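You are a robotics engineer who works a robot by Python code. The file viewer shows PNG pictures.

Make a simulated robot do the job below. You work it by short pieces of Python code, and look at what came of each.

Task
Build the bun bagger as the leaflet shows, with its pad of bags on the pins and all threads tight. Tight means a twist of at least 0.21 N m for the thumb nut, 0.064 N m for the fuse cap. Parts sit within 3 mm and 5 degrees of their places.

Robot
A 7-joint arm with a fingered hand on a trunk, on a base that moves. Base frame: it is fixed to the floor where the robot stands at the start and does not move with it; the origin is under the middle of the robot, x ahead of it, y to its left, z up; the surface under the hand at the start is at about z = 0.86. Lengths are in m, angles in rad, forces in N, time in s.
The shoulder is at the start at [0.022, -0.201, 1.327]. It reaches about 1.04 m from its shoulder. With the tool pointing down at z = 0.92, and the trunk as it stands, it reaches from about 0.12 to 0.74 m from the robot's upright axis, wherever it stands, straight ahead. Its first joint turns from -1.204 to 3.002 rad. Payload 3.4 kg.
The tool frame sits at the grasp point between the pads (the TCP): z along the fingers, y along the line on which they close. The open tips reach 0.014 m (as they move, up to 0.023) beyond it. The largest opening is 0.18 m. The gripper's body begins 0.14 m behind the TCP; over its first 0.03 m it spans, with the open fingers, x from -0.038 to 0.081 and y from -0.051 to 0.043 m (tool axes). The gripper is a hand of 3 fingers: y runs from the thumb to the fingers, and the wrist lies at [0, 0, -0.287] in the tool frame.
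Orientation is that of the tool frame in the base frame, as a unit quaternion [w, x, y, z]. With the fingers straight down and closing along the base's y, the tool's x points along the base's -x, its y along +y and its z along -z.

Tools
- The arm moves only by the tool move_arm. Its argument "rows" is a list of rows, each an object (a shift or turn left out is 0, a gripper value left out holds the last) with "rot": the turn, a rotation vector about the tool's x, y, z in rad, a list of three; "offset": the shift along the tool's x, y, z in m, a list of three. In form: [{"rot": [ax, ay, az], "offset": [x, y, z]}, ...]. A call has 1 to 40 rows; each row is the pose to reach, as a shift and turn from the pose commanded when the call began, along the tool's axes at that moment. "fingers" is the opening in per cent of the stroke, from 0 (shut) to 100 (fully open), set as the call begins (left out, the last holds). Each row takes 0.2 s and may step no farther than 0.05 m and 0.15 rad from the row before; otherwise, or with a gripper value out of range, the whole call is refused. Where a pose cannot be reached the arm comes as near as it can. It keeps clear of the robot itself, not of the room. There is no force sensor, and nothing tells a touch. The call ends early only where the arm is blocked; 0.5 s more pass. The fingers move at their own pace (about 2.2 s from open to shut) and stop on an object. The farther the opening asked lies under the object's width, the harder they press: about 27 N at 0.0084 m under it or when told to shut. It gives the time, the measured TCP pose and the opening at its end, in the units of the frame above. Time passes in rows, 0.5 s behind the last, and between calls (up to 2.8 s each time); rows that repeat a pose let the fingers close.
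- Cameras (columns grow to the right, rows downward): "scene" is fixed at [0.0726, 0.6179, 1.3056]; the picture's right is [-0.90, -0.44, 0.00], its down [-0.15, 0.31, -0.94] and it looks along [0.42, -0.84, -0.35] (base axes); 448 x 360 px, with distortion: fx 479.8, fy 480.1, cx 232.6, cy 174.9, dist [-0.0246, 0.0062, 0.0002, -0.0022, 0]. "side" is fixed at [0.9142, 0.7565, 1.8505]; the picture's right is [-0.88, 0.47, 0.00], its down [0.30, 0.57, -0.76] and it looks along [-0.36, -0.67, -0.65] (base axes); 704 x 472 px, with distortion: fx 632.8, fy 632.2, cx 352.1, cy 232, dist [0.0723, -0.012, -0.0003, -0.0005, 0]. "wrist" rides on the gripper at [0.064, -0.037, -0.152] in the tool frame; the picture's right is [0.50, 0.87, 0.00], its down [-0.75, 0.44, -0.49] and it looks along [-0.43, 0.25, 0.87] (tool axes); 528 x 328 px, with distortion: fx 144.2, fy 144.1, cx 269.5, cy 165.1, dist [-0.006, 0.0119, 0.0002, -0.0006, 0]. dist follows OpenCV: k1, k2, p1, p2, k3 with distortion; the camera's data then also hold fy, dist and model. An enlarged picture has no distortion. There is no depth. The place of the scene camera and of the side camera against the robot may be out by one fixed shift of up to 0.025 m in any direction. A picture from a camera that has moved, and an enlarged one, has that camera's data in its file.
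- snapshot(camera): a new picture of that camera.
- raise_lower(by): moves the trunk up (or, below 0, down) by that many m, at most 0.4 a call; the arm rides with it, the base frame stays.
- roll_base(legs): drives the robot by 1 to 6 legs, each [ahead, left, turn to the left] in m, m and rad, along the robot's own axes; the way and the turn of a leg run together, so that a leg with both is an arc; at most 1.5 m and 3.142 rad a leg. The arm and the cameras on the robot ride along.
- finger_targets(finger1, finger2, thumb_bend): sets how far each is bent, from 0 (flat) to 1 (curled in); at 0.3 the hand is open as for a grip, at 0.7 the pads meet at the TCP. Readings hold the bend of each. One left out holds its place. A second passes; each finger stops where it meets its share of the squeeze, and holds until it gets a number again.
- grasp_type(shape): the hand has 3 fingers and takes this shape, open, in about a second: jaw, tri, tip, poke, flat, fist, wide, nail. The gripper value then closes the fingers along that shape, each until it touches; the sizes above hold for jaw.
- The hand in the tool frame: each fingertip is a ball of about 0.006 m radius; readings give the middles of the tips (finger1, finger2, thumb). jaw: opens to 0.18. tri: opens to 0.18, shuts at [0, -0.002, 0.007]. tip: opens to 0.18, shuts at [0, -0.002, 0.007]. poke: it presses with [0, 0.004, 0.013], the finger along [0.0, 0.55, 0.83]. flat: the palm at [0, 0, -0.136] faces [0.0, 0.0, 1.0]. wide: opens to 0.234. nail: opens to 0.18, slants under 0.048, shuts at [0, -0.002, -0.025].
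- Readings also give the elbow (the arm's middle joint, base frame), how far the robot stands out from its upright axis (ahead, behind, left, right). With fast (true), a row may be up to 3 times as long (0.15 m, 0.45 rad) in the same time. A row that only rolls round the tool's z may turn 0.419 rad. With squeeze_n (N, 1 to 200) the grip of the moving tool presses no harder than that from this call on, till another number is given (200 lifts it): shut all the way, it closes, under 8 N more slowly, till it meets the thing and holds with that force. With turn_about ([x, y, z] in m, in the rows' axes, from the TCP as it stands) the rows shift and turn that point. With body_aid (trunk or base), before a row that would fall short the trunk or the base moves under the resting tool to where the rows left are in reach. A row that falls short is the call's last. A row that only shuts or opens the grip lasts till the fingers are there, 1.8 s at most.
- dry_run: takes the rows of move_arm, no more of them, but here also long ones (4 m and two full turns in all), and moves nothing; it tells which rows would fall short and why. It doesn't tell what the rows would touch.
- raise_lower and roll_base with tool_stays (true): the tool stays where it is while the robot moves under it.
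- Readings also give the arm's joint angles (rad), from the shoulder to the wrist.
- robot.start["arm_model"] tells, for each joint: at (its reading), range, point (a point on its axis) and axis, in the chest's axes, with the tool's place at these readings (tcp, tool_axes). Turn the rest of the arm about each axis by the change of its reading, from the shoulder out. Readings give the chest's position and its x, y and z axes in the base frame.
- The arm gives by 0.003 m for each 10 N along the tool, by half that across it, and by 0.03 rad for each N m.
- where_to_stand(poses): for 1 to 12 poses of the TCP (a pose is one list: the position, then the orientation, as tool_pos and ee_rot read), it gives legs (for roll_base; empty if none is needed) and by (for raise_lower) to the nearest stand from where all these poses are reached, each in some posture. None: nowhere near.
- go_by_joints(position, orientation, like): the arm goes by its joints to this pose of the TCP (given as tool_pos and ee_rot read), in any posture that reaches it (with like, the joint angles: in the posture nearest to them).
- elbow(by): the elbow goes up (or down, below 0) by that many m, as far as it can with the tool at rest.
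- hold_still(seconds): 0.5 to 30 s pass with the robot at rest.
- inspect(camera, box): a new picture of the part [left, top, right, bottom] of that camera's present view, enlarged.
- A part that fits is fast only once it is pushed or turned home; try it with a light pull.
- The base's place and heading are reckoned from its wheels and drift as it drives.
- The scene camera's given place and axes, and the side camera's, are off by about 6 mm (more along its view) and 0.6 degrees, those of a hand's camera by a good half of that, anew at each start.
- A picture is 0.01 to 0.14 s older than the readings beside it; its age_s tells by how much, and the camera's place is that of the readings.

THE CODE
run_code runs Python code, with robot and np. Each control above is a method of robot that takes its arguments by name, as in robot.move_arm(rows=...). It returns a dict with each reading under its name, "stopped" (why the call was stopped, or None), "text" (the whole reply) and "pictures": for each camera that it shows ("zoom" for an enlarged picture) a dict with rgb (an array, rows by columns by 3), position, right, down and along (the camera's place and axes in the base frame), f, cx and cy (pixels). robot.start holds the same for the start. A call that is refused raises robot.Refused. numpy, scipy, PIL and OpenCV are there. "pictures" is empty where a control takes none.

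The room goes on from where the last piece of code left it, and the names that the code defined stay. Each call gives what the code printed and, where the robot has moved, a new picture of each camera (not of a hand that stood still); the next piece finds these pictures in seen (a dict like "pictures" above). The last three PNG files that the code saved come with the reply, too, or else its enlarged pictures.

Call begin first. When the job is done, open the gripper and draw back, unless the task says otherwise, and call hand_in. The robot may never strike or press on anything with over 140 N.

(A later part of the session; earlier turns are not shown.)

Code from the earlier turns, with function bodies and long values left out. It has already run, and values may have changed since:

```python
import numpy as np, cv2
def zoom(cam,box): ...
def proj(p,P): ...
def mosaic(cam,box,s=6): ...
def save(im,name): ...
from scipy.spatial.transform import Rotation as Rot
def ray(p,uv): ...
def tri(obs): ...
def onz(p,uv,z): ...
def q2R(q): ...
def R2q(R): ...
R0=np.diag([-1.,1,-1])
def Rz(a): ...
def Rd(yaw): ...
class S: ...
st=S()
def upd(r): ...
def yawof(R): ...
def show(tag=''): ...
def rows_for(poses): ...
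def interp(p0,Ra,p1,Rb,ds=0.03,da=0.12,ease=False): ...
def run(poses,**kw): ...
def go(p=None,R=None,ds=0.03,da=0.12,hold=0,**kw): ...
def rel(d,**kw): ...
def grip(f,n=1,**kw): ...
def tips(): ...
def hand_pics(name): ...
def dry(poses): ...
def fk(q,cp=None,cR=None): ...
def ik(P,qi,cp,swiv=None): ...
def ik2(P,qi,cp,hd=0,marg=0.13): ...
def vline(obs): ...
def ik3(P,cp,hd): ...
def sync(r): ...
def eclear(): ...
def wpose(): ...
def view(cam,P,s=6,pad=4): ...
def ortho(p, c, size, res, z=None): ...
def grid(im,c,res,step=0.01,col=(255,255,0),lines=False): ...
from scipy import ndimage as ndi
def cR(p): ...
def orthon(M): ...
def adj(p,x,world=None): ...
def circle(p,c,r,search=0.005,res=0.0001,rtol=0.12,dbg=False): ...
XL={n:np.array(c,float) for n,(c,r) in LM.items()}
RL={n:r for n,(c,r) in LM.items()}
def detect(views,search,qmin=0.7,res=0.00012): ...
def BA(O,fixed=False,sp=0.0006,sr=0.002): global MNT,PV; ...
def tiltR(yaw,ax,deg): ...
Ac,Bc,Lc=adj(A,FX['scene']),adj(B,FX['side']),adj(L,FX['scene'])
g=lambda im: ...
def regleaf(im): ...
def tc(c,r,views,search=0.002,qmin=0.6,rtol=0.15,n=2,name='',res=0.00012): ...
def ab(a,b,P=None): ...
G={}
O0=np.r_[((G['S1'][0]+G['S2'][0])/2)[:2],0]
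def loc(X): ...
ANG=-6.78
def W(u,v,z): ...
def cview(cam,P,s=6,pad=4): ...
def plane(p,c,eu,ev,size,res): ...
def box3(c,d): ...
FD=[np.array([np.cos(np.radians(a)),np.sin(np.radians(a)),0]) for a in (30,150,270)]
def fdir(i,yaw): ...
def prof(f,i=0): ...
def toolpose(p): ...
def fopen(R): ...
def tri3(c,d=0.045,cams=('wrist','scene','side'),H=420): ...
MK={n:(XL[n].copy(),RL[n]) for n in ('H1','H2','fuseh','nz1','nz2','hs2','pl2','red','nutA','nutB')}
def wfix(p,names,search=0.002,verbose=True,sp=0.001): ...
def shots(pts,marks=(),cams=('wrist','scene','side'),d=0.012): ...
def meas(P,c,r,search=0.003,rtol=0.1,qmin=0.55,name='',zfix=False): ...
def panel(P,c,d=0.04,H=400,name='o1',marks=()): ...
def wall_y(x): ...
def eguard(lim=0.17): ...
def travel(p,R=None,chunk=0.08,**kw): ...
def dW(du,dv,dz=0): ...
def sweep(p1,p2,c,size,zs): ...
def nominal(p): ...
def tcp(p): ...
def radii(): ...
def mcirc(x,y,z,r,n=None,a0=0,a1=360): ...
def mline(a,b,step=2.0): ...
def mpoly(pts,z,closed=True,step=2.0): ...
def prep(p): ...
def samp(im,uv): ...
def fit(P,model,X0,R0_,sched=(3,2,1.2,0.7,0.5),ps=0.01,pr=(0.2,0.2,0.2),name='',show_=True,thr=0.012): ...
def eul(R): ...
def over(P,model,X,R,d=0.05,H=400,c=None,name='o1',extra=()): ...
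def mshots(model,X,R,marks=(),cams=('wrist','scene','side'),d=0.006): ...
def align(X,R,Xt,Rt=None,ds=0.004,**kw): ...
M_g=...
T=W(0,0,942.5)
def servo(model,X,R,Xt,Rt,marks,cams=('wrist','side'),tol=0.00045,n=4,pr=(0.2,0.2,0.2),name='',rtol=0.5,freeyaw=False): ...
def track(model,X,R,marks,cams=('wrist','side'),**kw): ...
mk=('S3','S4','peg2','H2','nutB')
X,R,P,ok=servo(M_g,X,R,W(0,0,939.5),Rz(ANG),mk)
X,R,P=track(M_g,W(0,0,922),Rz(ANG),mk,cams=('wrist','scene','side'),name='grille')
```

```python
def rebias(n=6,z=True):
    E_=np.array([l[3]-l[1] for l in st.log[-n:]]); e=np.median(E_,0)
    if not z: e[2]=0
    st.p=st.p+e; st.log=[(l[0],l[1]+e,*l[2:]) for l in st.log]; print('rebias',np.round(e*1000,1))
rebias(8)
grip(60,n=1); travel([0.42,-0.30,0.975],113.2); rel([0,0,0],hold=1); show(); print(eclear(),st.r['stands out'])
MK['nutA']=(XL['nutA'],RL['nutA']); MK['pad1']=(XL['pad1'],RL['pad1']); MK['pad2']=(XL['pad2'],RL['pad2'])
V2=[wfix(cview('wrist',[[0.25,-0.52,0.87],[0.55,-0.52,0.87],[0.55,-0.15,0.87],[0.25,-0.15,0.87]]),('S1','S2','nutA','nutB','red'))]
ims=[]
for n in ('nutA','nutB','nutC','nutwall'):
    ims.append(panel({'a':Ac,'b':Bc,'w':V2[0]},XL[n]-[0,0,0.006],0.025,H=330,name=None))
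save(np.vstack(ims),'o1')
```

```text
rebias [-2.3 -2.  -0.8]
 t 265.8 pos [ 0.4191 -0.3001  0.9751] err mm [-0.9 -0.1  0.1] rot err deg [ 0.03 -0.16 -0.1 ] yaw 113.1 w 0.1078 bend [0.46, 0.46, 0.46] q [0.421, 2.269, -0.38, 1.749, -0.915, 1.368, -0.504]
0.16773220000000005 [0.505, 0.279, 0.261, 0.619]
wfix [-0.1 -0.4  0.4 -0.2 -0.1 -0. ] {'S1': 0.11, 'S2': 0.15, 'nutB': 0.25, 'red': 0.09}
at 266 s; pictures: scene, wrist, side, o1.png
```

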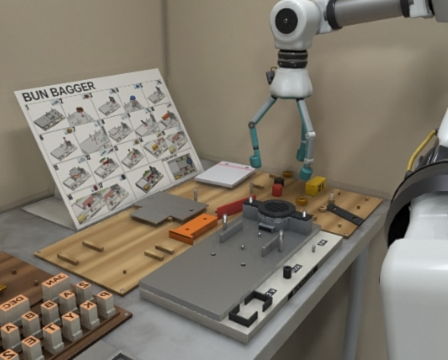

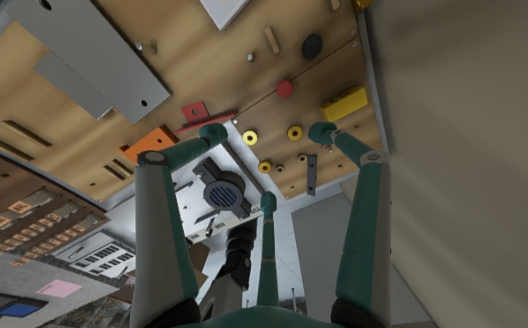

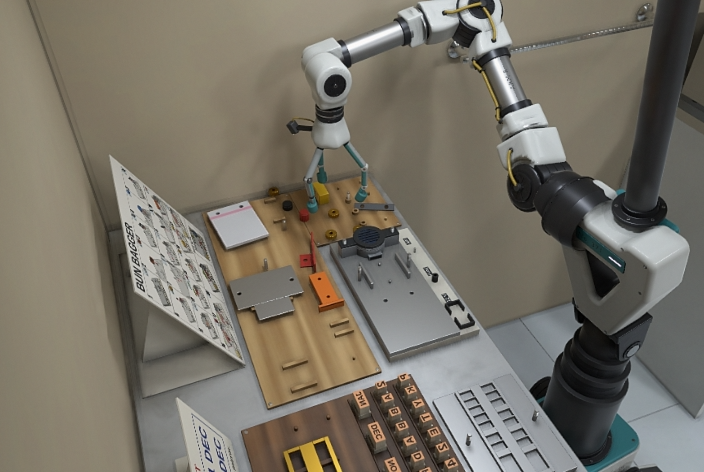

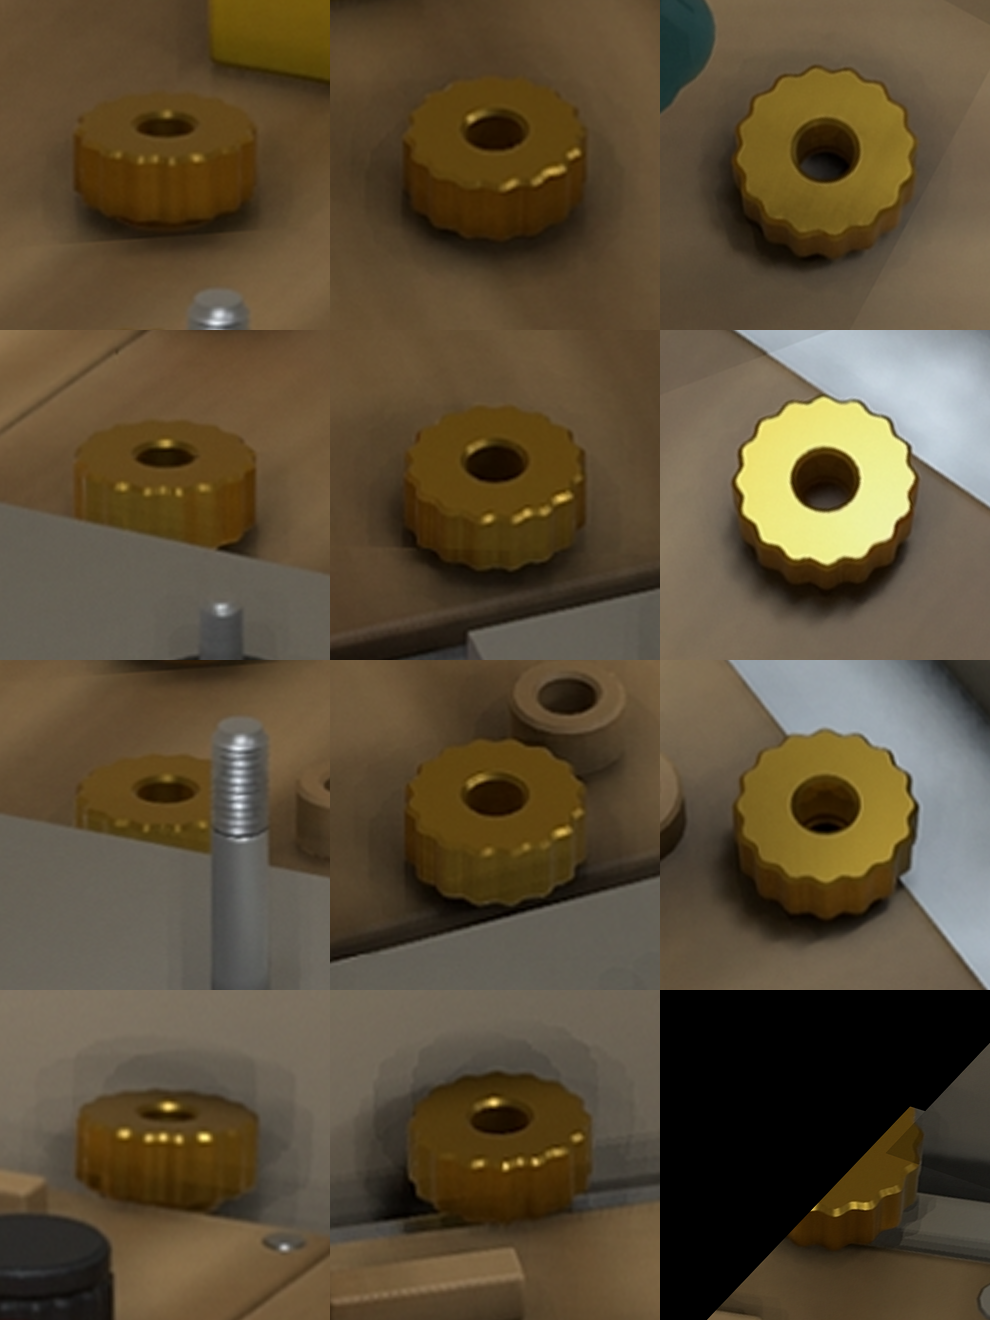

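```python
def hand_pts(Rs,body=False):
    # surface points of the hand in the tool frame (mm); Rs: ball radii of finger1, finger2, thumb (mm)
    out=[];lab=[]
    for i,Rr in enumerate(np.broadcast_to(Rs,3)):
        a=np.radians(np.interp(Rr,[6,19.5,34,47.7,69,96],[49,45,40,33,18,0]) if i<2 else np.interp(Rr,[6,10.5,20.5,34,47.6,68,96],[33,32,29,24,18,8,-5]))
        er=FD[i];ez=np.array([0,0,1.]);et=np.cross(ez,er); d=-np.sin(a)*er+np.cos(a)*ez; o=np.cos(a)*er+np.sin(a)*ez
        b=Rr*er+7.8*ez; ax=b+5.3*o; pts=[]
        for s,r in [(-17,9),(-15,11.2),(-10,11.2),(-5,11.2),(-1,11),(2,9.8),(4.5,7.5),(6,4.5),(6.3,0.1)]:
            for t in np.linspace(0,2*np.pi,16,endpoint=False): pts.append(ax+s*d+r*(np.cos(t)*o+np.sin(t)*et))
        for t in np.linspace(0,2*np.pi,10,endpoint=False):
            for ph in (0.3,0.9,1.5): pts.append(b+5.5*(np.cos(ph)*d+np.sin(ph)*(np.cos(t)*o+np.sin(t)*et)))
        k1=b-(35 if i<2 else 40)*d; k2=k1+er*np.interp(Rr,[6,50,96],[16,3,-10])-46*ez; k3=25*er-150*ez
        for A_,B_,r in ((b-17*d,k1,6.5),(k1,k2,7.5),(k2,k3,9)):
            for s in np.linspace(0,1,8):
                for t in np.linspace(0,2*np.pi,8,endpoint=False): pts.append(A_+(B_-A_)*s+r*(np.cos(t)*er+np.sin(t)*et))
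        out+=pts;lab+=[i]*len(pts)
    if body:
        for z,r in ((-140,42),(-160,45),(-200,40),(-240,50),(-290,75),(-340,70)):
            for t in np.linspace(0,2*np.pi,16,endpoint=False): out.append([r*np.cos(t),r*np.sin(t),z]);lab.append(3)
        for d_ in box3([72,-42,-160],[16,16,16]): out.append(d_);lab.append(3)
    return np.array(out),np.array(lab)
OB={}  # in assembly coordinates (mm)
def obox(n,u,v,su,sv,z0,z1,a=0): OB[n]=('b',np.array([u,v,(z0+z1)/2]),np.array([su/2,sv/2,(z1-z0)/2]),Rz(a))
def ocyl(n,u,v,r,z0,z1): OB[n]=('c',np.array([u,v,(z0+z1)/2]),np.array([r,(z1-z0)/2]),None)
def sdf(o,Pl):
    t,c,s,R=o; d=Pl-c
    q=np.abs(d@R)-s if t=='b' else np.stack([np.hypot(d[:,0],d[:,1])-s[0],np.abs(d[:,2])-s[1]],1)
    return np.linalg.norm(np.maximum(q,0),axis=1)+np.minimum(q.max(1),0)
def toloc(X): return (np.array(X)-O0)@Rz(ANG)*1000
def clear(p,R,Rs,skip=(),body=True,top=3):
    pts,lab=hand_pts(Rs,body); Pl=toloc(np.array(p)+pts/1000@R.T)
    res=sorted([(round(float((d:=sdf(o,Pl)).min()),1),n,int(lab[d.argmin()])) for n,o in OB.items() if n not in skip])
    return res[:top]
obox('deck',1,125,153,339,860,890.8); obox('strip',-98,125,46,339,860,879.2)
for n in ('S1','S2','S3','S4'): l=loc(G[n][0]); ocyl(n,l[0],l[1],4,890,l[2])
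obox('rib1',43,90,6,70,890,908.5); obox('rib2',-43,90,6,70,890,908.5); ocyl('ring',0,0,36,890,926.2); obox('ears',0,0,138,22,890,923.5); obox('outlet',0,38,30,14,890,903)
ocyl('fuseh',-98,140,7.5,879,896); ocyl('air',-98,40,3,879,890); obox('bath',-98,249.5,34,67,879,889.5); ocyl('peg1',0,63,3,890,897); ocyl('peg2',0,120,3,890,897)
for n in ('nutA','nutB','nutC','nutwall'): l=loc(XL[n]); ocyl(n,l[0],l[1],13.8,866,880.7)
for n,r in (('cap',11.6),('knob',12.5),('pinA',4),('pinB',4),('fuse',3)): l=loc(G[n][0]); ocyl(n,l[0],l[1],r,866,l[2]+0.5)
ocyl('fusecup',-30,-205,8.5,866,877); ocyl('cupA',-30,-155,9,866,876); ocyl('cupB',-30,-105,9,866,876)
obox('red',117.5,-43.5,4,109,866,894.5,-14.7); obox('redtab',135,-36,32,32,866,871,-14.7); obox('bat',28.5,-249,24,60,866,896); obox('bar',-80,-154,22,101,866,879,66)
obox('noz',135,77,36,96,866,884); obox('nozf',135,123,56,5,866,884); obox('plate',247.5,22,142,89,875,878.5); obox('tongue',247.5,88,75,44,874,878); obox('pad',254.7,-205,105,143,875,884,6)
wl=toloc([[0.4,wall_y(0.4),0]])[0]; obox('wall',wl[0],wl[1]-50,3000,100,0,2000,-0.17); print('wall v',wl)
def yawscan(p,Rs,skip=(),yaws=range(0,120,8)):
    for y in yaws: print(round(y,1),clear(p,Rd(y),Rs,skip,top=2),end=' | ')
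    print()
for n in ('nutB','nutC','nutA'):
    print(n); yawscan([XL[n][0],XL[n][1],0.886],25,skip=(n,))
```

```text
wall v [  46.8526 -327.0129    0.    ]
nutB
0 [(8.3, 'nutC', 0), (9.4, 'red', 1)] | 8 [(6.5, 'nutC', 0), (10.1, 'deck', 1)] | 16 [(5.9, 'nutC', 0), (6.4, 'deck', 1)] | 24 [(3.8, 'deck', 1), (6.6, 'nutC', 0)] | 32 [(1.8, 'deck', 1), (8.5, 'nutC', 0)] | 40 [(0.4, 'deck', 1), (11.8, 'nutC', 0)] | 48 [(-0.3, 'deck', 1), (10.8, 'red', 2)] | 56 [(-0.4, 'deck', 1), (6.0, 'red', 2)] | 64 [(0.2, 'deck', 1), (2.5, 'red', 2)] | 72 [(-0.1, 'red', 2), (1.3, 'deck', 1)] | 80 [(-1.8, 'red', 2), (3.2, 'deck', 1)] | 88 [(-0.8, 'red', 2), (5.4, 'deck', 1)] | 96 [(1.2, 'red', 2), (8.5, 'deck', 1)] | 104 [(3.6, 'red', 2), (12.1, 'deck', 1)] | 112 [(6.7, 'red', 2), (11.3, 'nutC', 1)] | 
nutC
0 [(4.3, 'deck', 1), (6.5, 'cupB', 2)] | 8 [(0.6, 'deck', 1), (10.0, 'ring', 1)] | 16 [(-2.7, 'deck', 1), (3.4, 'ring', 1)] | 24 [(-5.2, 'deck', 1), (-2.8, 'ring', 1)] | 32 [(-8.0, 'ring', 1), (-7.2, 'deck', 1)] | 40 [(-9.7, 'ring', 1), (-8.6, 'deck', 1)] | 48 [(-11.1, 'ring', 1), (-9.3, 'deck', 1)] | 56 [(-9.4, 'deck', 1), (-9.3, 'ring', 1)] | 64 [(-8.8, 'deck', 1), (-7.0, 'ring', 1)] | 72 [(-7.7, 'deck', 1), (-3.2, 'cupB', 0)] | 80 [(-5.8, 'deck', 1), (-4.6, 'cupB', 0)] | 88 [(-4.7, 'cupB', 0), (-3.6, 'deck', 1)] | 96 [(-4.0, 'cupB', 0), (-0.5, 'deck', 1)] | 104 [(-1.3, 'cupB', 0), (3.1, 'deck', 1)] | 112 [(2.6, 'cupB', 0), (7.1, 'deck', 1)] | 
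nutA
0 [(3.2, 'cupA', 0), (8.6, 'bat', 2)] | 8 [(1.9, 'cupA', 0), (9.5, 'bar', 0)] | 16 [(1.9, 'cupA', 0), (7.1, 'bar', 0)] | 24 [(2.5, 'cupA', 0), (6.4, 'bar', 0)] | 32 [(5.1, 'cupA', 0), (7.4, 'bar', 0)] | 40 [(9.1, 'cupA', 0), (9.8, 'bar', 0)] | 48 [(13.0, 'fuse', 0), (13.1, 'cupA', 0)] | 56 [(10.5, 'fuse', 0), (12.6, 'fusecup', 0)] | 64 [(10.4, 'fuse', 0), (12.5, 'fusecup', 0)] | 72 [(13.0, 'fuse', 0), (13.6, 'fusecup', 0)] | 80 [(15.3, 'cap', 2), (15.4, 'bat', 0)] | 88 [(11.6, 'bat', 0), (17.4, 'cap', 2)] | 96 [(7.5, 'bat', 0), (15.1, 'cupA', 1)] | 104 [(5.4, 'bat', 0), (10.6, 'cupA', 1)] | 112 [(5.0, 'bat', 0), (6.4, 'cupA', 1)] |
at 266 s; pictures: none, as the robot has not moved
```

```python
M_n=np.vstack([mcirc(0,0,0,5.2,n=30),mcirc(0,0,-0.9,4.35,n=26),mcirc(0,0,-0.5,13.4,n=50)])
def hover(c,yaw,Rop,zh,marks,ztr=0.975):
    if st.p[2]<ztr-0.005 and np.linalg.norm(st.p[:2]-np.array(c[:2]))>0.01: go([st.p[0],st.p[1],ztr])
    travel([c[0],c[1],max(ztr,zh)],yaw,fingers=fopen(Rop)); go([c[0],c[1],zh],ds=0.015,hold=2)
    p=shots([c],marks,cams=('wrist',))['wrist']; tp,tR=tcp(p); e=tp-st.p; print('tcp err',np.round(e*1000,1),'yaw %.1f'%yawof(tR),'elbow %.2f'%eclear()); return e,p
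n='nutB'; cn=XL[n].copy(); cn[2]=0.8807
e,p=hover(cn,240,0.026,0.903,('nutB','S1','S2','red','nutA'))
go([cn[0]-e[0],cn[1]-e[1],cn[2]+0.006-e[2]],ds=0.005,hold=1); show()
grip(0,n=8,squeeze_n=12); print(radii())
rel([0,0,0.025],ds=0.005,hold=1); print(radii())
X,R,P=track(M_n,cn+[0,0,0.025],Rz(ANG),('S1','S2','red','nutA'),cams=('wrist','scene','side'),pr=(0.2,0.2,0.001),name='nut'); print(tcp(P['wrist'])[0]-X); over(P,M_n,X,R,0.03);
```

```text
wfix [-0.6 -0.1 -0.2 -0.9 -0.4  1. ] {'nutB': 0.29, 'S1': 0.1, 'S2': 0.06, 'red': 0.02, 'nutA': 0.07}
tcp err [ 0.8 -0.2  0. ] yaw -120.2 elbow 0.15
 t 276.1 pos [ 0.4386 -0.273   0.8859] err mm [ 0.9 -0.2 -0.8] rot err deg [-0.08 -0.31 -0.16] yaw -120.2 w 0.0405 bend [0.61, 0.61, 0.61] q [0.304, 2.121, -0.312, 1.84, -1.079, 1.255, -2.539]
(array([15.6, 18.7, 18.6]), array([6.9, 7.2, 6.4]))
(array([15.6, 18.7, 18.6]), array([6.9, 7.2, 6.4]))
wfix [ 0.5  0.3  0.   0.2  0.4 -0.4] {'S1': 0.05, 'S2': 0.02, 'red': 0.03, 'nutA': 0.01}
nut loc [ 56.9 -91.8 905.9] rot(u,v,z) deg [1.63 0.92 0.01] {'wrist': '55/106', 'scene': '29/106', 'side': '55/106'}
[0.0008 0.0003 0.0052]
at 280 s; pictures: scene, wrist, side, o1.png
```

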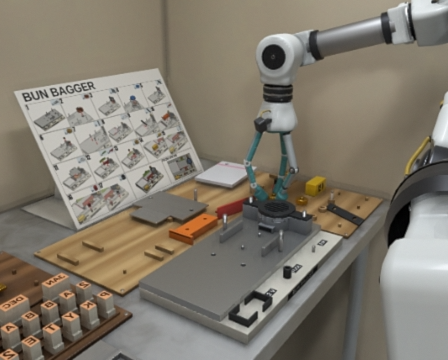

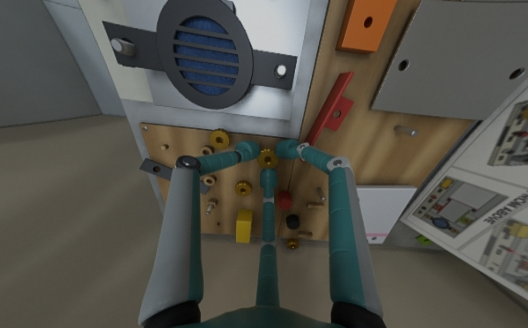

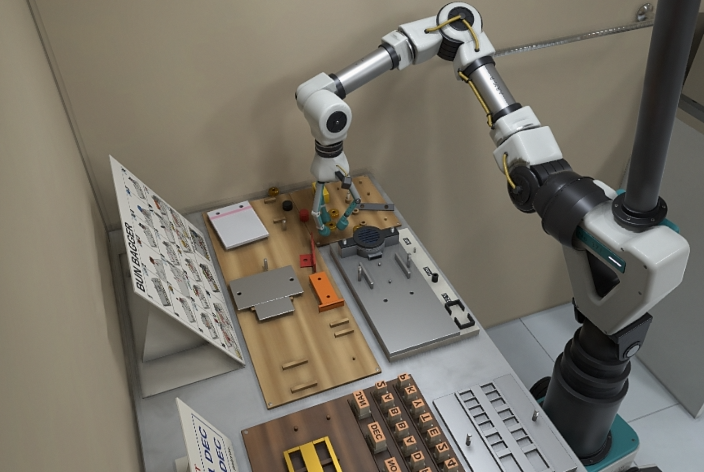

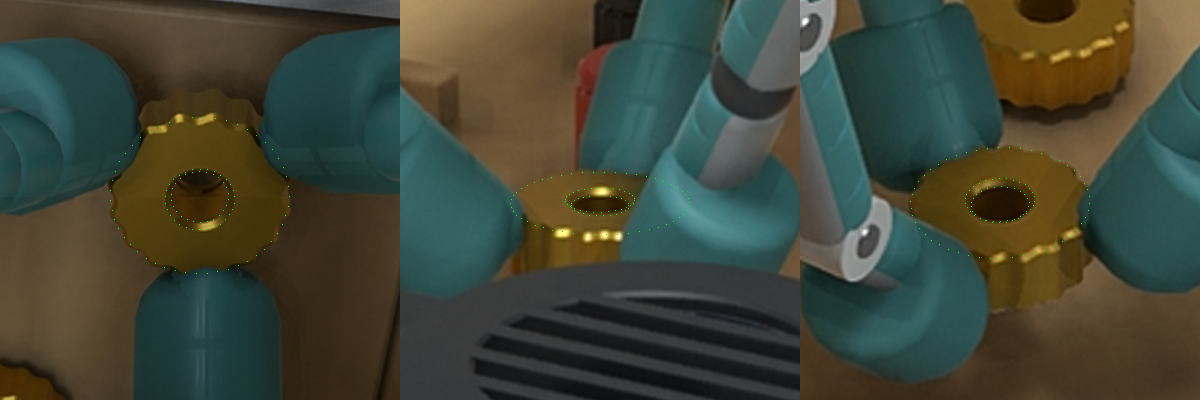

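```python
o=circle(V2[0],cn,0.0052,search=0.002); c_=o['X']
im=ortho(V2[0],c_,0.034,0.00005).astype(np.float32); m=(im.shape[0]-1)/2
th=np.radians(np.arange(360)); rs=np.arange(11,15,0.05)
pol=ndi.map_coordinates(im[...,0]-im[...,2],[m-np.cos(th)[:,None]*rs/0.05,m-np.sin(th)[:,None]*rs/0.05],order=1)
rr=rs[np.gradient(ndi.gaussian_filter1d(pol,1.5,axis=1),axis=1).argmin(1)]
F=np.fft.rfft(rr)/180; kk=np.abs(F[5:40]).argmax()+5; print(o['r'],rr.mean(),rr.min(),rr.max(),kk,abs(F[kk]),abs(F[2*kk]),np.angle(F[kk]),np.angle(F[2*kk]))
NL=int(kk); NR=rr.mean(); NA=abs(F[kk])
def nutmodel():
    t=np.linspace(0,2*np.pi,NL*8,endpoint=False); r=NR+0.25+NA*np.cos(NL*t); x,y=r*np.cos(t),r*np.sin(t); dx,dy=np.roll(x,-1)-np.roll(x,1),np.roll(y,-1)-np.roll(y,1); l=np.hypot(dx,dy)
    return np.vstack([mcirc(0,0,0,5.2,n=30),mcirc(0,0,-0.9,4.35,n=26),np.stack([x,y,0*t-0.3,dx/l,dy/l,0*t],1)])
M_n=nutmodel()
def nutphase(p,c):
    im=ortho(p,c,0.034,0.0001); m=(im.shape[0]-1)/2; hsv=cv2.cvtColor(im,cv2.COLOR_RGB2HSV); teal=ndi.binary_dilation((hsv[...,0]>70)&(hsv[...,0]<105),iterations=8)
    l=np.log(im.astype(np.float32)+12); gm=np.sqrt(sum(ndi.gaussian_gradient_magnitude(l[...,i],1.3)**2 for i in range(3))); gm=np.minimum(gm,np.percentile(gm,93))*(~teal)
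    t=np.radians(np.arange(0,360,1.0)); best=[]
    phs=np.arange(0,360/NL,0.5)
    for ph in phs:
        r=(NR+0.15+NA*np.cos(NL*(t-np.radians(ph))))/0.1; best.append(ndi.map_coordinates(gm,[m-np.cos(t)*r,m-np.sin(t)*r],order=1).mean())
    best=np.array(best); z=(best*np.exp(1j*np.radians(phs)*NL)).sum(); return (np.degrees(np.angle(z))/NL)%(360/NL),abs(z)/best.sum()
def nutfit(T,marks,cams=('wrist','side'),name='nut',pr=0.2,P=None):
    P=P or shots([T],marks,cams,d=0.017); X=meas(P,T,0.0052,search=0.004,name='  hole',rtol=0.03,qmin=0.45); X=T if X is None or np.linalg.norm(X-T)>0.008 else X
    ph,q=nutphase(P['wrist'],X); X,R=fit(P,M_n,X,Rz(ph),sched=(0.8,0.5,0.4),pr=(pr,pr,0.05),name=name+' ph %.1f q %.2f'%(ph,q)); return X,R,P
S1=W(58,0,933.8); S2=W(-58,0,933.8)
go([st.p[0],st.p[1],0.975]); travel([S1[0],S1[1],0.975],250); go([S1[0],S1[1],0.957],ds=0.006,hold=2); show(); print(eclear())
mk=('S2','S3','S4','peg1','peg2','nz1','red')
X,R,P=nutfit(W(58,0,951.5),mk,cams=('wrist','scene','side')); over(P,M_n,X,R,0.03,extra=[S1]);
```

```text
0.005014421547474212 13.2779166666667 12.35000000000002 14.800000000000054 16 0.39577865453750327 0.008544181423874008 -2.4668703711352213 1.1966616413129338
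 t 284.3 pos [ 0.4502 -0.1827  0.9575] err mm [ 0.5 -0.3  0.5] rot err deg [ 0.32 -0.06 -0.2 ] yaw -110.2 w 0.0253 bend [0.65, 0.65, 0.64] q [0.204, 2.255, -0.052, 1.902, -0.929, 1.312, -2.559]
0.1748764
wfix [-0.6 -1.1  0.1 -0.3 -0.1 -0.1] {'S2': 0.05, 'S3': 0.02, 'S4': 0.04, 'nz1': 0.05, 'red': 0.07}
  hole loc [ 58.2   0.5 951.5] {'wrist': ((5.2), 0.85, 0.1), 'scene': ((5.2), 0.5, 0.12), 'side': ((5.2), 0.82, 0.04)}
nut ph 8.8 q 0.05 loc [ 58.3   0.5 951.6] rot(u,v,z) deg [ 0.53  0.71 14.61] {'wrist': '60/184', 'scene': '47/184', 'side': '60/184'}
at 284 s; pictures: scene, wrist, side, o1.png
```

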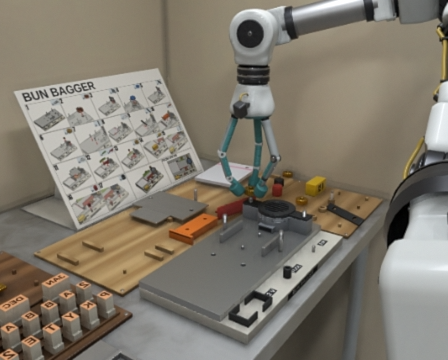

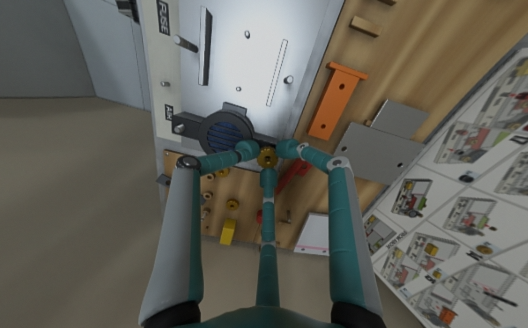

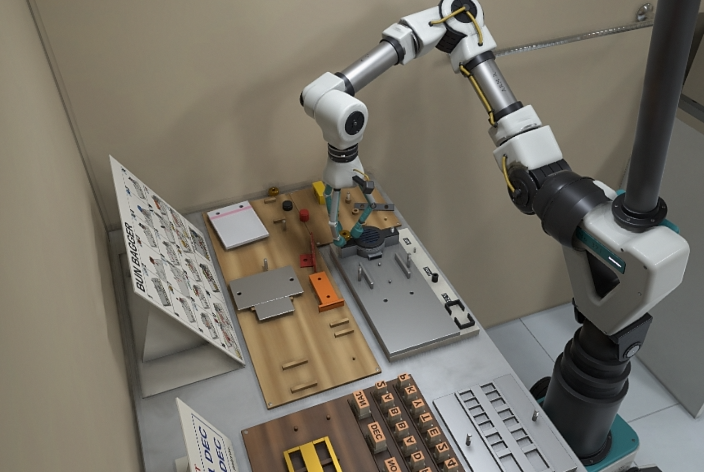

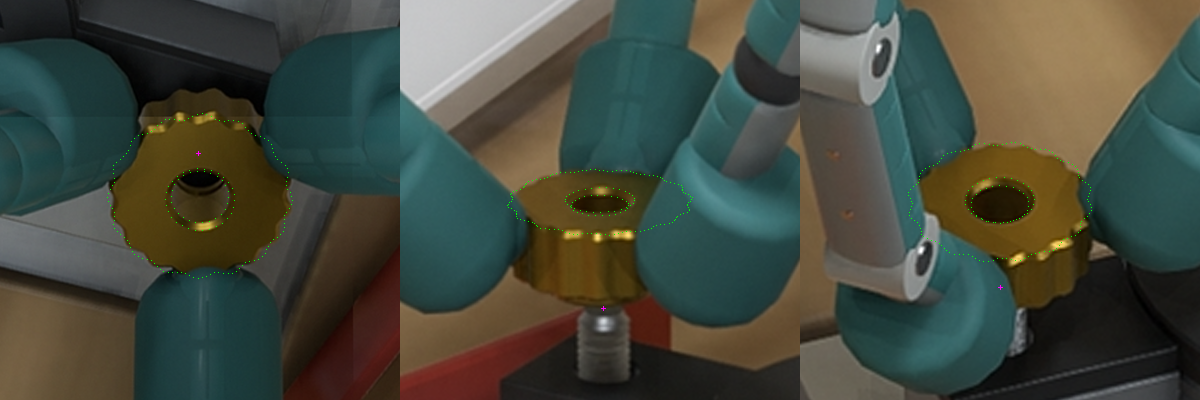

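```python
rel(dW(-0.3,-0.5,-2),hold=1)
for i in range(4):
    rel([0,0,-0.0025],ds=0.001); T=np.array([S1[0],S1[1],max(X[2]-(0.0045 if i==0 else 0.0025),0.937)])
    P=shots([T],('S2','S3','S4','nz1'),('wrist','side'),d=0.017); X=meas(P,T,0.0052,search=0.003,name='hole',rtol=0.03,qmin=0.45); print('  cmd',loc(st.p),'gap',round((st.p[2]-X[2])*1000,1),np.round((st.mp-st.p)*1000,1),radii())
    if st.p[2]-X[2]<0.0035: break
P=shots([X],cams=('wrist','scene','side'),d=0.02); panel(P,X-[0,0,0.008],0.03);
```

```text
wfix [-0.5 -0.3  0.4  0.1  0.3 -0.1] {'S2': 0.01, 'S3': 0.03, 'S4': 0.03, 'nz1': 0.02}
hole loc [ 58.   -0.9 946.8] {'wrist': ((5.2), 0.85, 0.02), 'side': ((5.2), 0.82, 0.02)}
  cmd [ 57.7  -0.5 952.5] gap 5.7 [-1.1 -0.4 -0.2] (array([16.8, 17.2, 17.3]), array([6.9, 7.1, 6.9]))
wfix [0.1 0.5 0.3 0.2 0.1 0.9] {'S2': 0.02, 'S3': 0.02, 'S4': 0.03, 'nz1': 0.01}
hole loc [ 58.   -1.1 946.3] {'wrist': ((5.2), 0.85, 0.02), 'side': ((5.1), 0.86, 0.02)}
  cmd [ 57.7  -0.5 950. ] gap 3.7 [-1.5 -0.7  1.7] (array([16.8, 17.2, 17.3]), array([6.9, 7.1, 6.9]))
wfix [-0.3 -0.5 -0.1  0.2  0.4  0.9] {'S2': 0.04, 'S3': 0.04, 'S4': 0.04, 'nz1': 0.04}
hole loc [ 57.9  -0.  942.6] {'wrist': ((5.2), 0.96, 0.01), 'side': ((5.1), 0.86, 0.01)}
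  cmd [ 57.7  -0.5 947.5] gap 4.9 [ 0.4  0.1 -0.2] (array([16.8, 17.2, 17.3]), array([6.9, 5.8, 6.9]))
wfix [-0.6  0.7 -0.1 -0.   0.3 -2.4] {'S2': 0.02, 'S3': 0.04, 'S4': 0.03, 'nz1': 0.05}
hole loc [ 57.9   0.  942.7] {'wrist': ((5.2), 0.85, 0.01), 'side': ((5.1), 0.81, 0.01)}
  cmd [ 57.7  -0.5 945. ] gap 2.3 [-1.3 -0.2  2.8] (array([16. , 17.2, 17.7]), array([6.8, 5.8, 6.4]))
at 288 s; pictures: scene, wrist, side, o1.png
```

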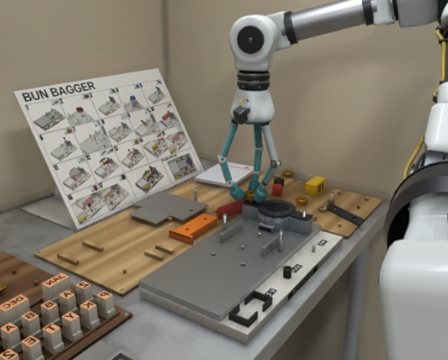

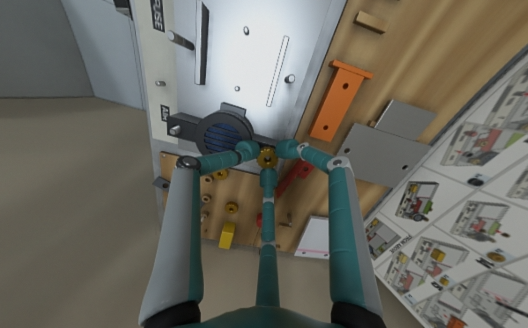

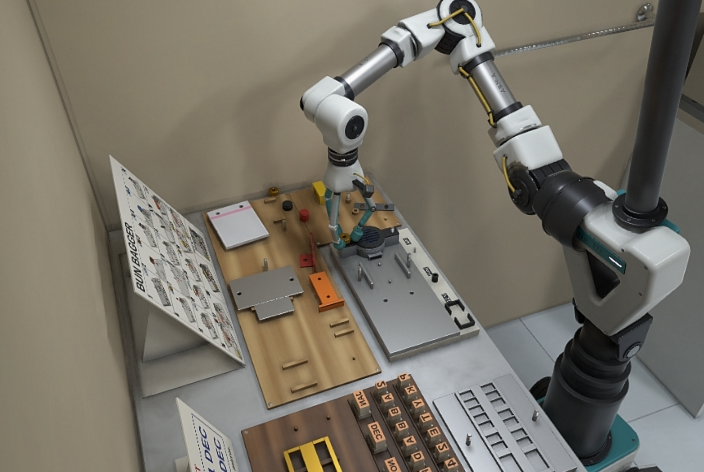

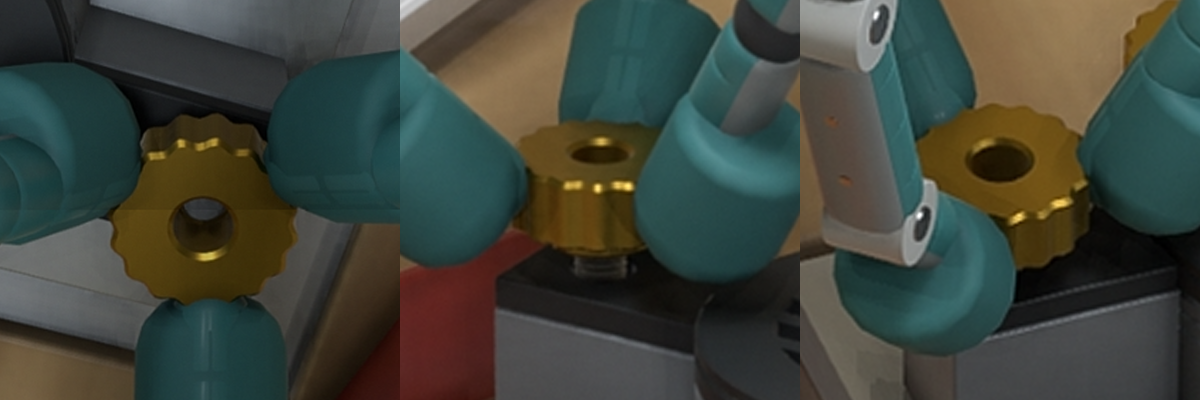

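```python
def turn(dyaw,dz=0,da=0.2,**kw):
    n=int(np.ceil(abs(np.radians(dyaw))/da)); p0=st.p.copy(); Ra=st.R.copy()
    # calls of at most 150 deg each, so the rotation vector stays unambiguous
    poses=[(p0+[0,0,dz*i/n],Rz(dyaw*i/n)@Ra) for i in range(1,n+1)]
    m=max(1,int(np.radians(150)/da))
    for i in range(0,n,m):
        r=run(poses[i:i+m],**kw); kw={}
        if r['stopped']: break
    st.yaw+=dyaw; return r
def nutz(Sx,z,marks=('S2','S3','S4','nz1','red','nutA','peg2'),cams=('wrist','side','scene')):
    T=np.array([Sx[0],Sx[1],z]); P=shots([T],(),cams,d=0.017); X=meas(P,T,0.0052,search=0.003,name='hole',rtol=0.03,qmin=0.45)
    print('  yaw',round(st.yaw),'cmd',loc(st.p),'gap',None if X is None else round((st.p[2]-X[2])*1000,1),'err',np.round((st.mp-st.p)*1000,1),'yawerr %.1f'%yawof(st.mR@st.R.T@R0),radii(),'tang',tang(),'el %.2f'%eclear()); return X,P
def tang(): return np.round([tips()[i]@np.cross([0,0,1],FD[i])*1000 for i in range(3)],1)
go([S1[0],S1[1],0.9465]); 
for i in range(2):
    turn(-90,-0.0004); X,P=nutz(S1,X[2]-0.0005)
panel(P,X-[0,0,0.008],0.03,H=300);
```

```text
hole loc [ 58.    0.8 942.3] {'wrist': ((5.2), 0.82, 0.51), 'scene': ((5.0), 0.56, 0.51)}
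  yaw 160 cmd [ 58.    0.  946.1] gap 3.8 err [-1.  -1.1  1.4] yawerr -0.5 (array([16. , 18. , 16.1]), array([6.8, 7.9, 5.9])) tang [-0.1  0.5  0. ] el 0.20
hole loc [ 57.7  -0.6 941.4] {'wrist': ((5.2), 0.75, 0.02), 'side': ((5.1), 0.76, 0.02)}
  yaw 70 cmd [ 58.    0.  945.7] gap 4.3 err [-1.8 -1.2  1.3] yawerr -0.2 (array([17.2, 17.5, 16.1]), array([7.1, 6.2, 5.9])) tang [ 0.7 -1.6  0. ] el 0.19
at 293 s; pictures: scene, wrist, side, o1.png
```

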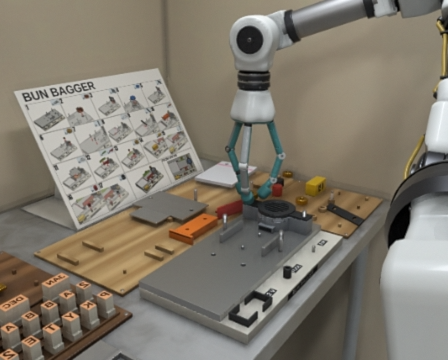

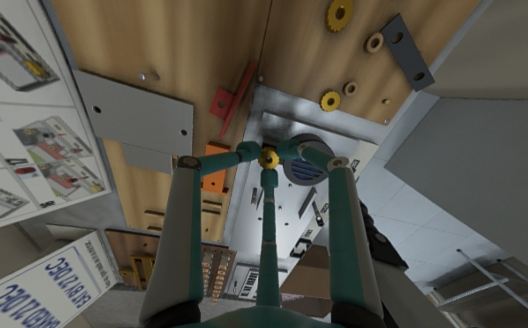

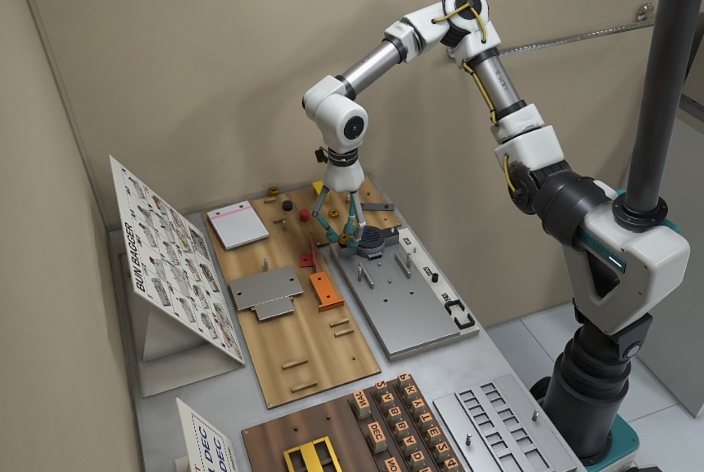

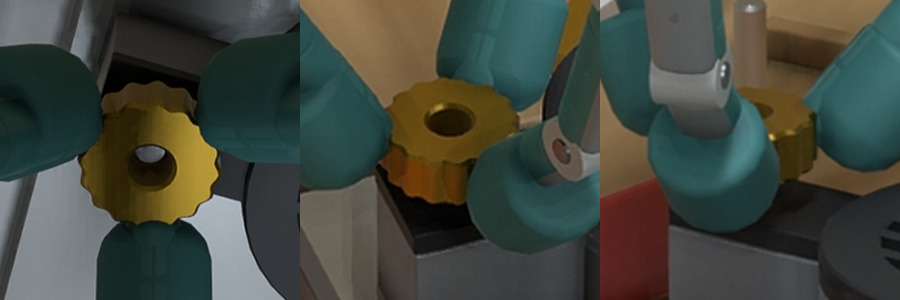

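```python
turn(-110,-0.0006); print(st.r['joint angles'],radii(),tang())
def unwind(Sx,z,yaw=255,Rop=0.025,lift=0.006):
    grip(fopen(Rop),n=2); go([Sx[0],Sx[1],z+lift])
    while st.yaw<yaw-1e-6:
        eguard(); turn(min(100,yaw-st.yaw),da=0.3)
    eguard(); rel([0,0,0],hold=1)
unwind(S1,0.947); show()
X,R,P=nutfit(np.array([S1[0],S1[1],0.9405]),('S2','S3','S4','nz1','red'),cams=('wrist','scene','side'),pr=0.02); over(P,M_n,X,R,0.03,H=300);
```

```text
[0.188, 2.342, -0.136, 1.925, -0.864, 1.21, 2.447] (array([16.1, 17.7, 18.3]), array([6.5, 6.3, 6.8])) [-0.1 -0.5 -0.2]
 t 306.9 pos [ 0.4494 -0.1842  0.9527] err mm [-0.3 -1.8 -0.3] rot err deg [ 0.05 -0.25 -0.11] yaw -105.1 w 0.037 bend [0.61, 0.62, 0.62] q [0.194, 2.506, -0.26, 1.943, -0.696, 1.098, -2.852]
wfix [-0.2 -0.4  1.  -0.5 -0.3  0.9] {'S2': 0.06, 'S3': 0.02, 'S4': 0.04, 'nz1': 0.06, 'red': 0.1}
  hole loc [ 57.9  -0.1 941.6] {'wrist': ((5.2), 0.88, 0.04), 'scene': ((5.1), 0.58, 0.04), 'side': ((5.1), 0.89, 0.01)}
nut ph 9.1 q 0.02 loc [ 57.9  -0.  941.6] rot(u,v,z) deg [ 1.07 -0.4  13.55] {'wrist': '109/184', 'scene': '61/184', 'side': '62/184'}
at 307 s; pictures: scene, wrist, side, o1.png
```

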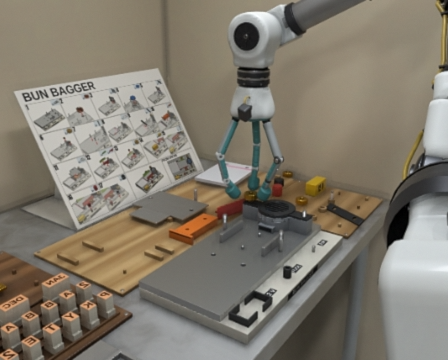

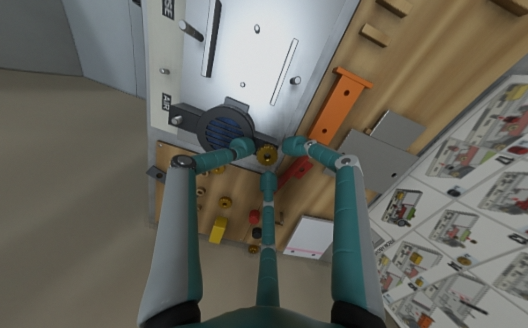

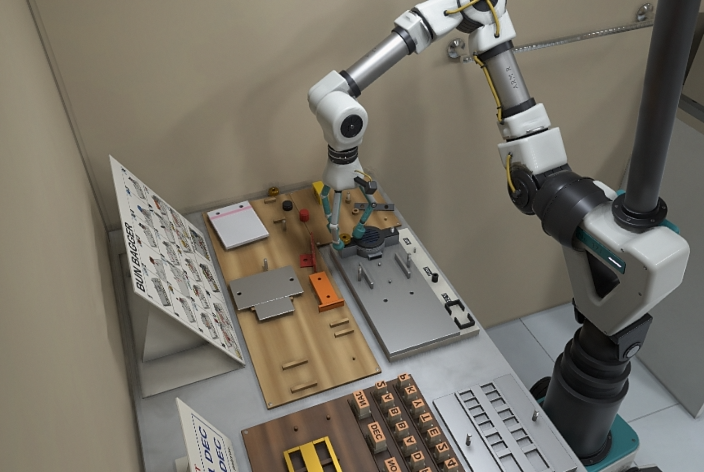

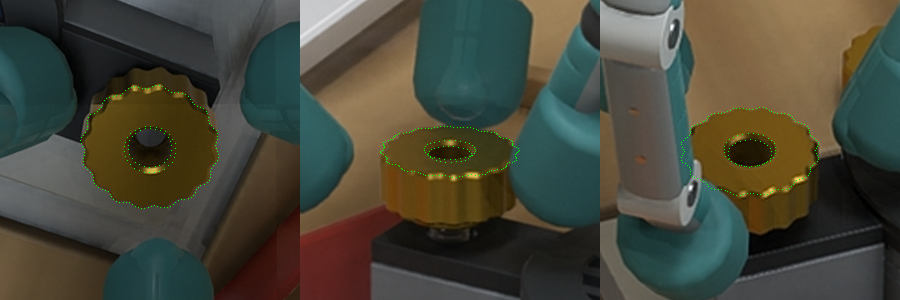

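```python
def stroke(Sx,ztop,ang=290,sq=10,gap=0.0055,yaw0=250,zmin=0):
    go([Sx[0],Sx[1],max(zmin,ztop+gap)],ds=0.003,hold=1); grip(0,n=4,squeeze_n=sq); a=radii()[0]
    dz=max(zmin,st.p[2]-0.00125*ang/360)-st.p[2]
    turn(-ang,dz); print('  stroke radii',a,radii()[0],'tang',tang(),'err',np.round((st.mp-st.p)*1000,1),'q7',st.r['joint angles'][6],'el %.2f'%eclear())
    unwind(Sx,st.p[2],yaw0)
def nutm(Sx,z,marks=('S2','S3','S4','nz1','red')):
    T=np.array([Sx[0],Sx[1],z]); P=shots([T],(),('side','scene','wrist'),d=0.014); P['wrist']=P['wrist']
    o=[circle(P[c_],T,0.0052,search=0.003,rtol=0.03) for c_ in ('side','scene')]; zz=[]
    for c_,oo in zip(('side','scene'),o):
        if oo and oo['q']>0.45:
            a,d=ray(P[c_],oo['uv']); s=((np.array(Sx[:2])-a[:2])@d[:2])/(d[:2]@d[:2]); zz.append((c_,round((a+s*d)[2],5),round(float(oo['q']),2)))
    print('  nut top',zz); return (zz[0][1] if zz else z),P
zt=0.9416
for i in range(3):
    stroke(S1,zt); zt,P=nutm(S1,zt-0.001)
panel(P,np.array([S1[0],S1[1],zt-0.008]),0.03,H=300);
```

```text
stroke radii [15.4 16.9 18.5] [17.8 16.5 17.6] tang [ 0.  -1.1 -0.1] err [-1.3  0.2  0.2] q7 2.367 el 0.19
  nut top [('side', np.float64(0.94071), 0.85), ('scene', np.float64(0.9406), 0.62)]
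  stroke radii [16.6 17.3 17.8] [16.8 16.5 18.4] tang [ 1.2 -0.7 -0.3] err [-1.1 -0.7  0.6] q7 2.438 el 0.20
  nut top [('side', np.float64(0.93972), 0.82), ('scene', np.float64(0.93965), 0.61)]
  stroke radii [17.  16.8 18.9] [17.6 16.8 17.7] tang [0.  0.1 0.1] err [-0.4  0.5  0.7] q7 2.423 el 0.20
  nut top [('side', np.float64(0.93869), 0.85), ('scene', np.float64(0.93864), 0.58)]
at 370 s; pictures: scene, wrist, side, o1.png
```

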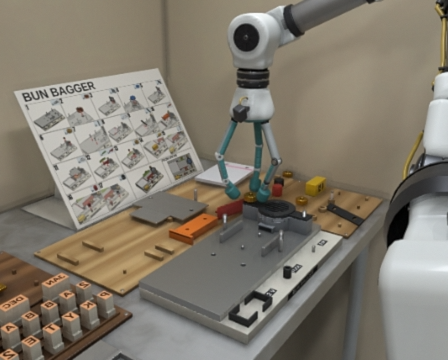

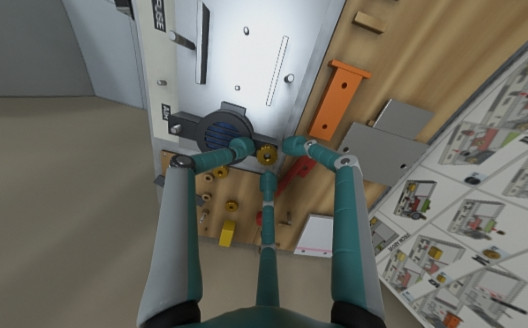

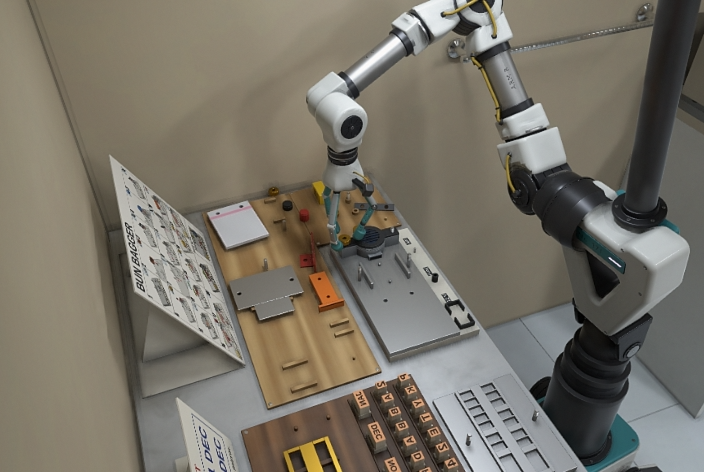

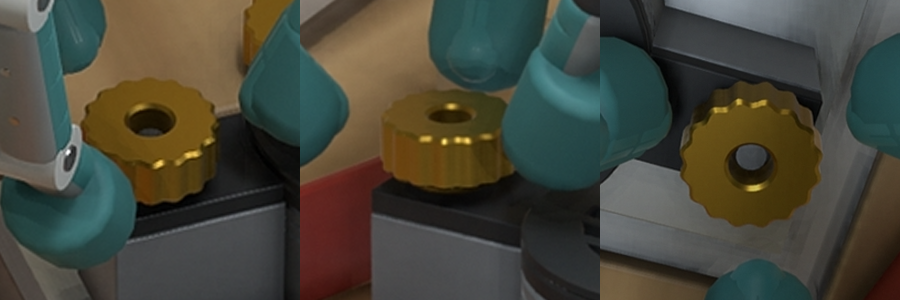

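```python
def phase(p,c,NLb=16,r0=13.35,dr=1.1):
    t=np.radians(np.arange(0,360,0.75)); prep(p)
    def ring(r):
        X=np.array(c)+np.stack([np.cos(t),np.sin(t),0*t],1)*r/1000; uv=proj(p,X)[None]
        return samp(p['g'],uv)[0],samp(p['teal'],uv)[0]
    Ii,ti=ring(r0-dr); Io,to=ring(r0+dr); Im=np.mean([ring(r0+d)[0] for d in np.linspace(-0.6,0.6,7)*dr],0)
    n=int(len(t)/NLb); Ii=ndi.uniform_filter1d(Ii,n//2,axis=0,mode='wrap'); Io=ndi.uniform_filter1d(Io,n//2,axis=0,mode='wrap')
    D_=Ii-Io; cn_=np.linalg.norm(D_,axis=1); s=np.clip(((Im-Io)*D_).sum(1)/(cn_**2+1e-3),-0.2,1.2); s=s-ndi.uniform_filter1d(s,n,mode='wrap')
    w=np.minimum(cn_,0.8)*(ndi.maximum_filter1d((ti|to).astype(float),9,mode='wrap')==0)
    return (w*s*np.exp(1j*NLb*t)).sum()/len(t)
def deg16(z,n=16): return (np.degrees(np.angle(z))/n)%(360/n)
def camyaw(p): return yawof(tcp(p)[1])
def probe(Sx,z,cams=('wrist',)):
    T=np.array([Sx[0],Sx[1],z]); P=shots([T],(),cams,d=0.015); zz=0
    for cam,p in P.items():
        o=circle(p,T,0.0052,search=0.003,rtol=0.03); c_=o['X'] if o and o['q']>0.4 else T
        zz+=phase(p,c_-[0,0,0.0003])
    hy=camyaw(P['wrist']); lag=(hy-yawof(st.R)+180)%360-180
    print('yaw %6.1f lag %5.2f / %5.2f nut phase world %5.1f in hand %5.1f (q %.3f)'%(st.yaw,lag,yawof(st.mR@st.R.T@R0),deg16(zz),(deg16(zz)-hy)%22.5,abs(zz)),radii()[0],tang(),np.round((st.mp-st.p)*1000,1)); return P
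go([S1[0],S1[1],zt+0.0055],ds=0.003,hold=1); probe(S1,zt); grip(0,n=4,squeeze_n=10); probe(S1,zt)
turn(-150,-0.0005); probe(S1,zt-0.0005)
for i in range(7):
    turn(-20,0,da=0.12); P=probe(S1,zt-0.0008)
panel(P,np.array([S1[0],S1[1],zt-0.003]),0.025,H=300);
```

```text
yaw  250.0 lag -0.26 / -0.36 nut phase world  18.3 in hand  16.1 (q 0.083) [25.8 25.  26.3] [0.1 0.3 0.2] [-1.9 -0.9  0.9]
yaw  250.0 lag -0.19 / -0.20 nut phase world  17.2 in hand  14.9 (q 0.042) [17.8 17.5 18.2] [0.7 1.2 0.1] [-2.1 -0.7  0.4]
yaw  100.0 lag -0.35 / -0.34 nut phase world  21.5 in hand  11.9 (q 0.038) [16.8 18.7 16.9] [0.3 0.6 0.6] [-1.5 -1.4  1.2]
yaw   80.0 lag  0.01 /  0.02 nut phase world   1.7 in hand  11.7 (q 0.037) [16.8 17.6 16.9] [ 0.3 -0.6  0.6] [-1.5 -1.3  1.4]
yaw   60.0 lag -0.01 / -0.15 nut phase world   6.2 in hand  13.7 (q 0.038) [16.8 17.6 16.9] [ 0.3 -0.6  0.6] [-1.4 -1.2  1.5]
yaw   40.0 lag -0.34 / -0.23 nut phase world   7.0 in hand  12.3 (q 0.032) [16.8 17.6 16.9] [ 0.3 -0.6  0.6] [-1.6 -1.3  1.3]
yaw   20.0 lag -0.06 / -0.08 nut phase world   9.8 in hand  12.4 (q 0.038) [16.8 17.6 16.9] [ 0.3 -0.6  0.6] [-1.5 -1.2  1.1]
yaw    0.0 lag -0.10 /  0.00 nut phase world  12.4 in hand  12.5 (q 0.041) [16.8 17.6 16.9] [ 0.3 -0.6  0.6] [-1.5 -1.2  1.3]
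yaw  -20.0 lag -0.37 / -0.39 nut phase world  15.1 in hand  13.0 (q 0.046) [16.8 16.8 17.7] [ 0.3  0.8 -0.3] [-1.5 -0.7  0.1]
yaw  -40.0 lag -0.16 /  0.01 nut phase world  18.4 in hand  13.6 (q 0.045) [18.1 16.8 17.7] [-1.2  0.8 -0.3] [-1.  -0.9  0. ]
at 384 s; pictures: scene, wrist, side, o1.png
```

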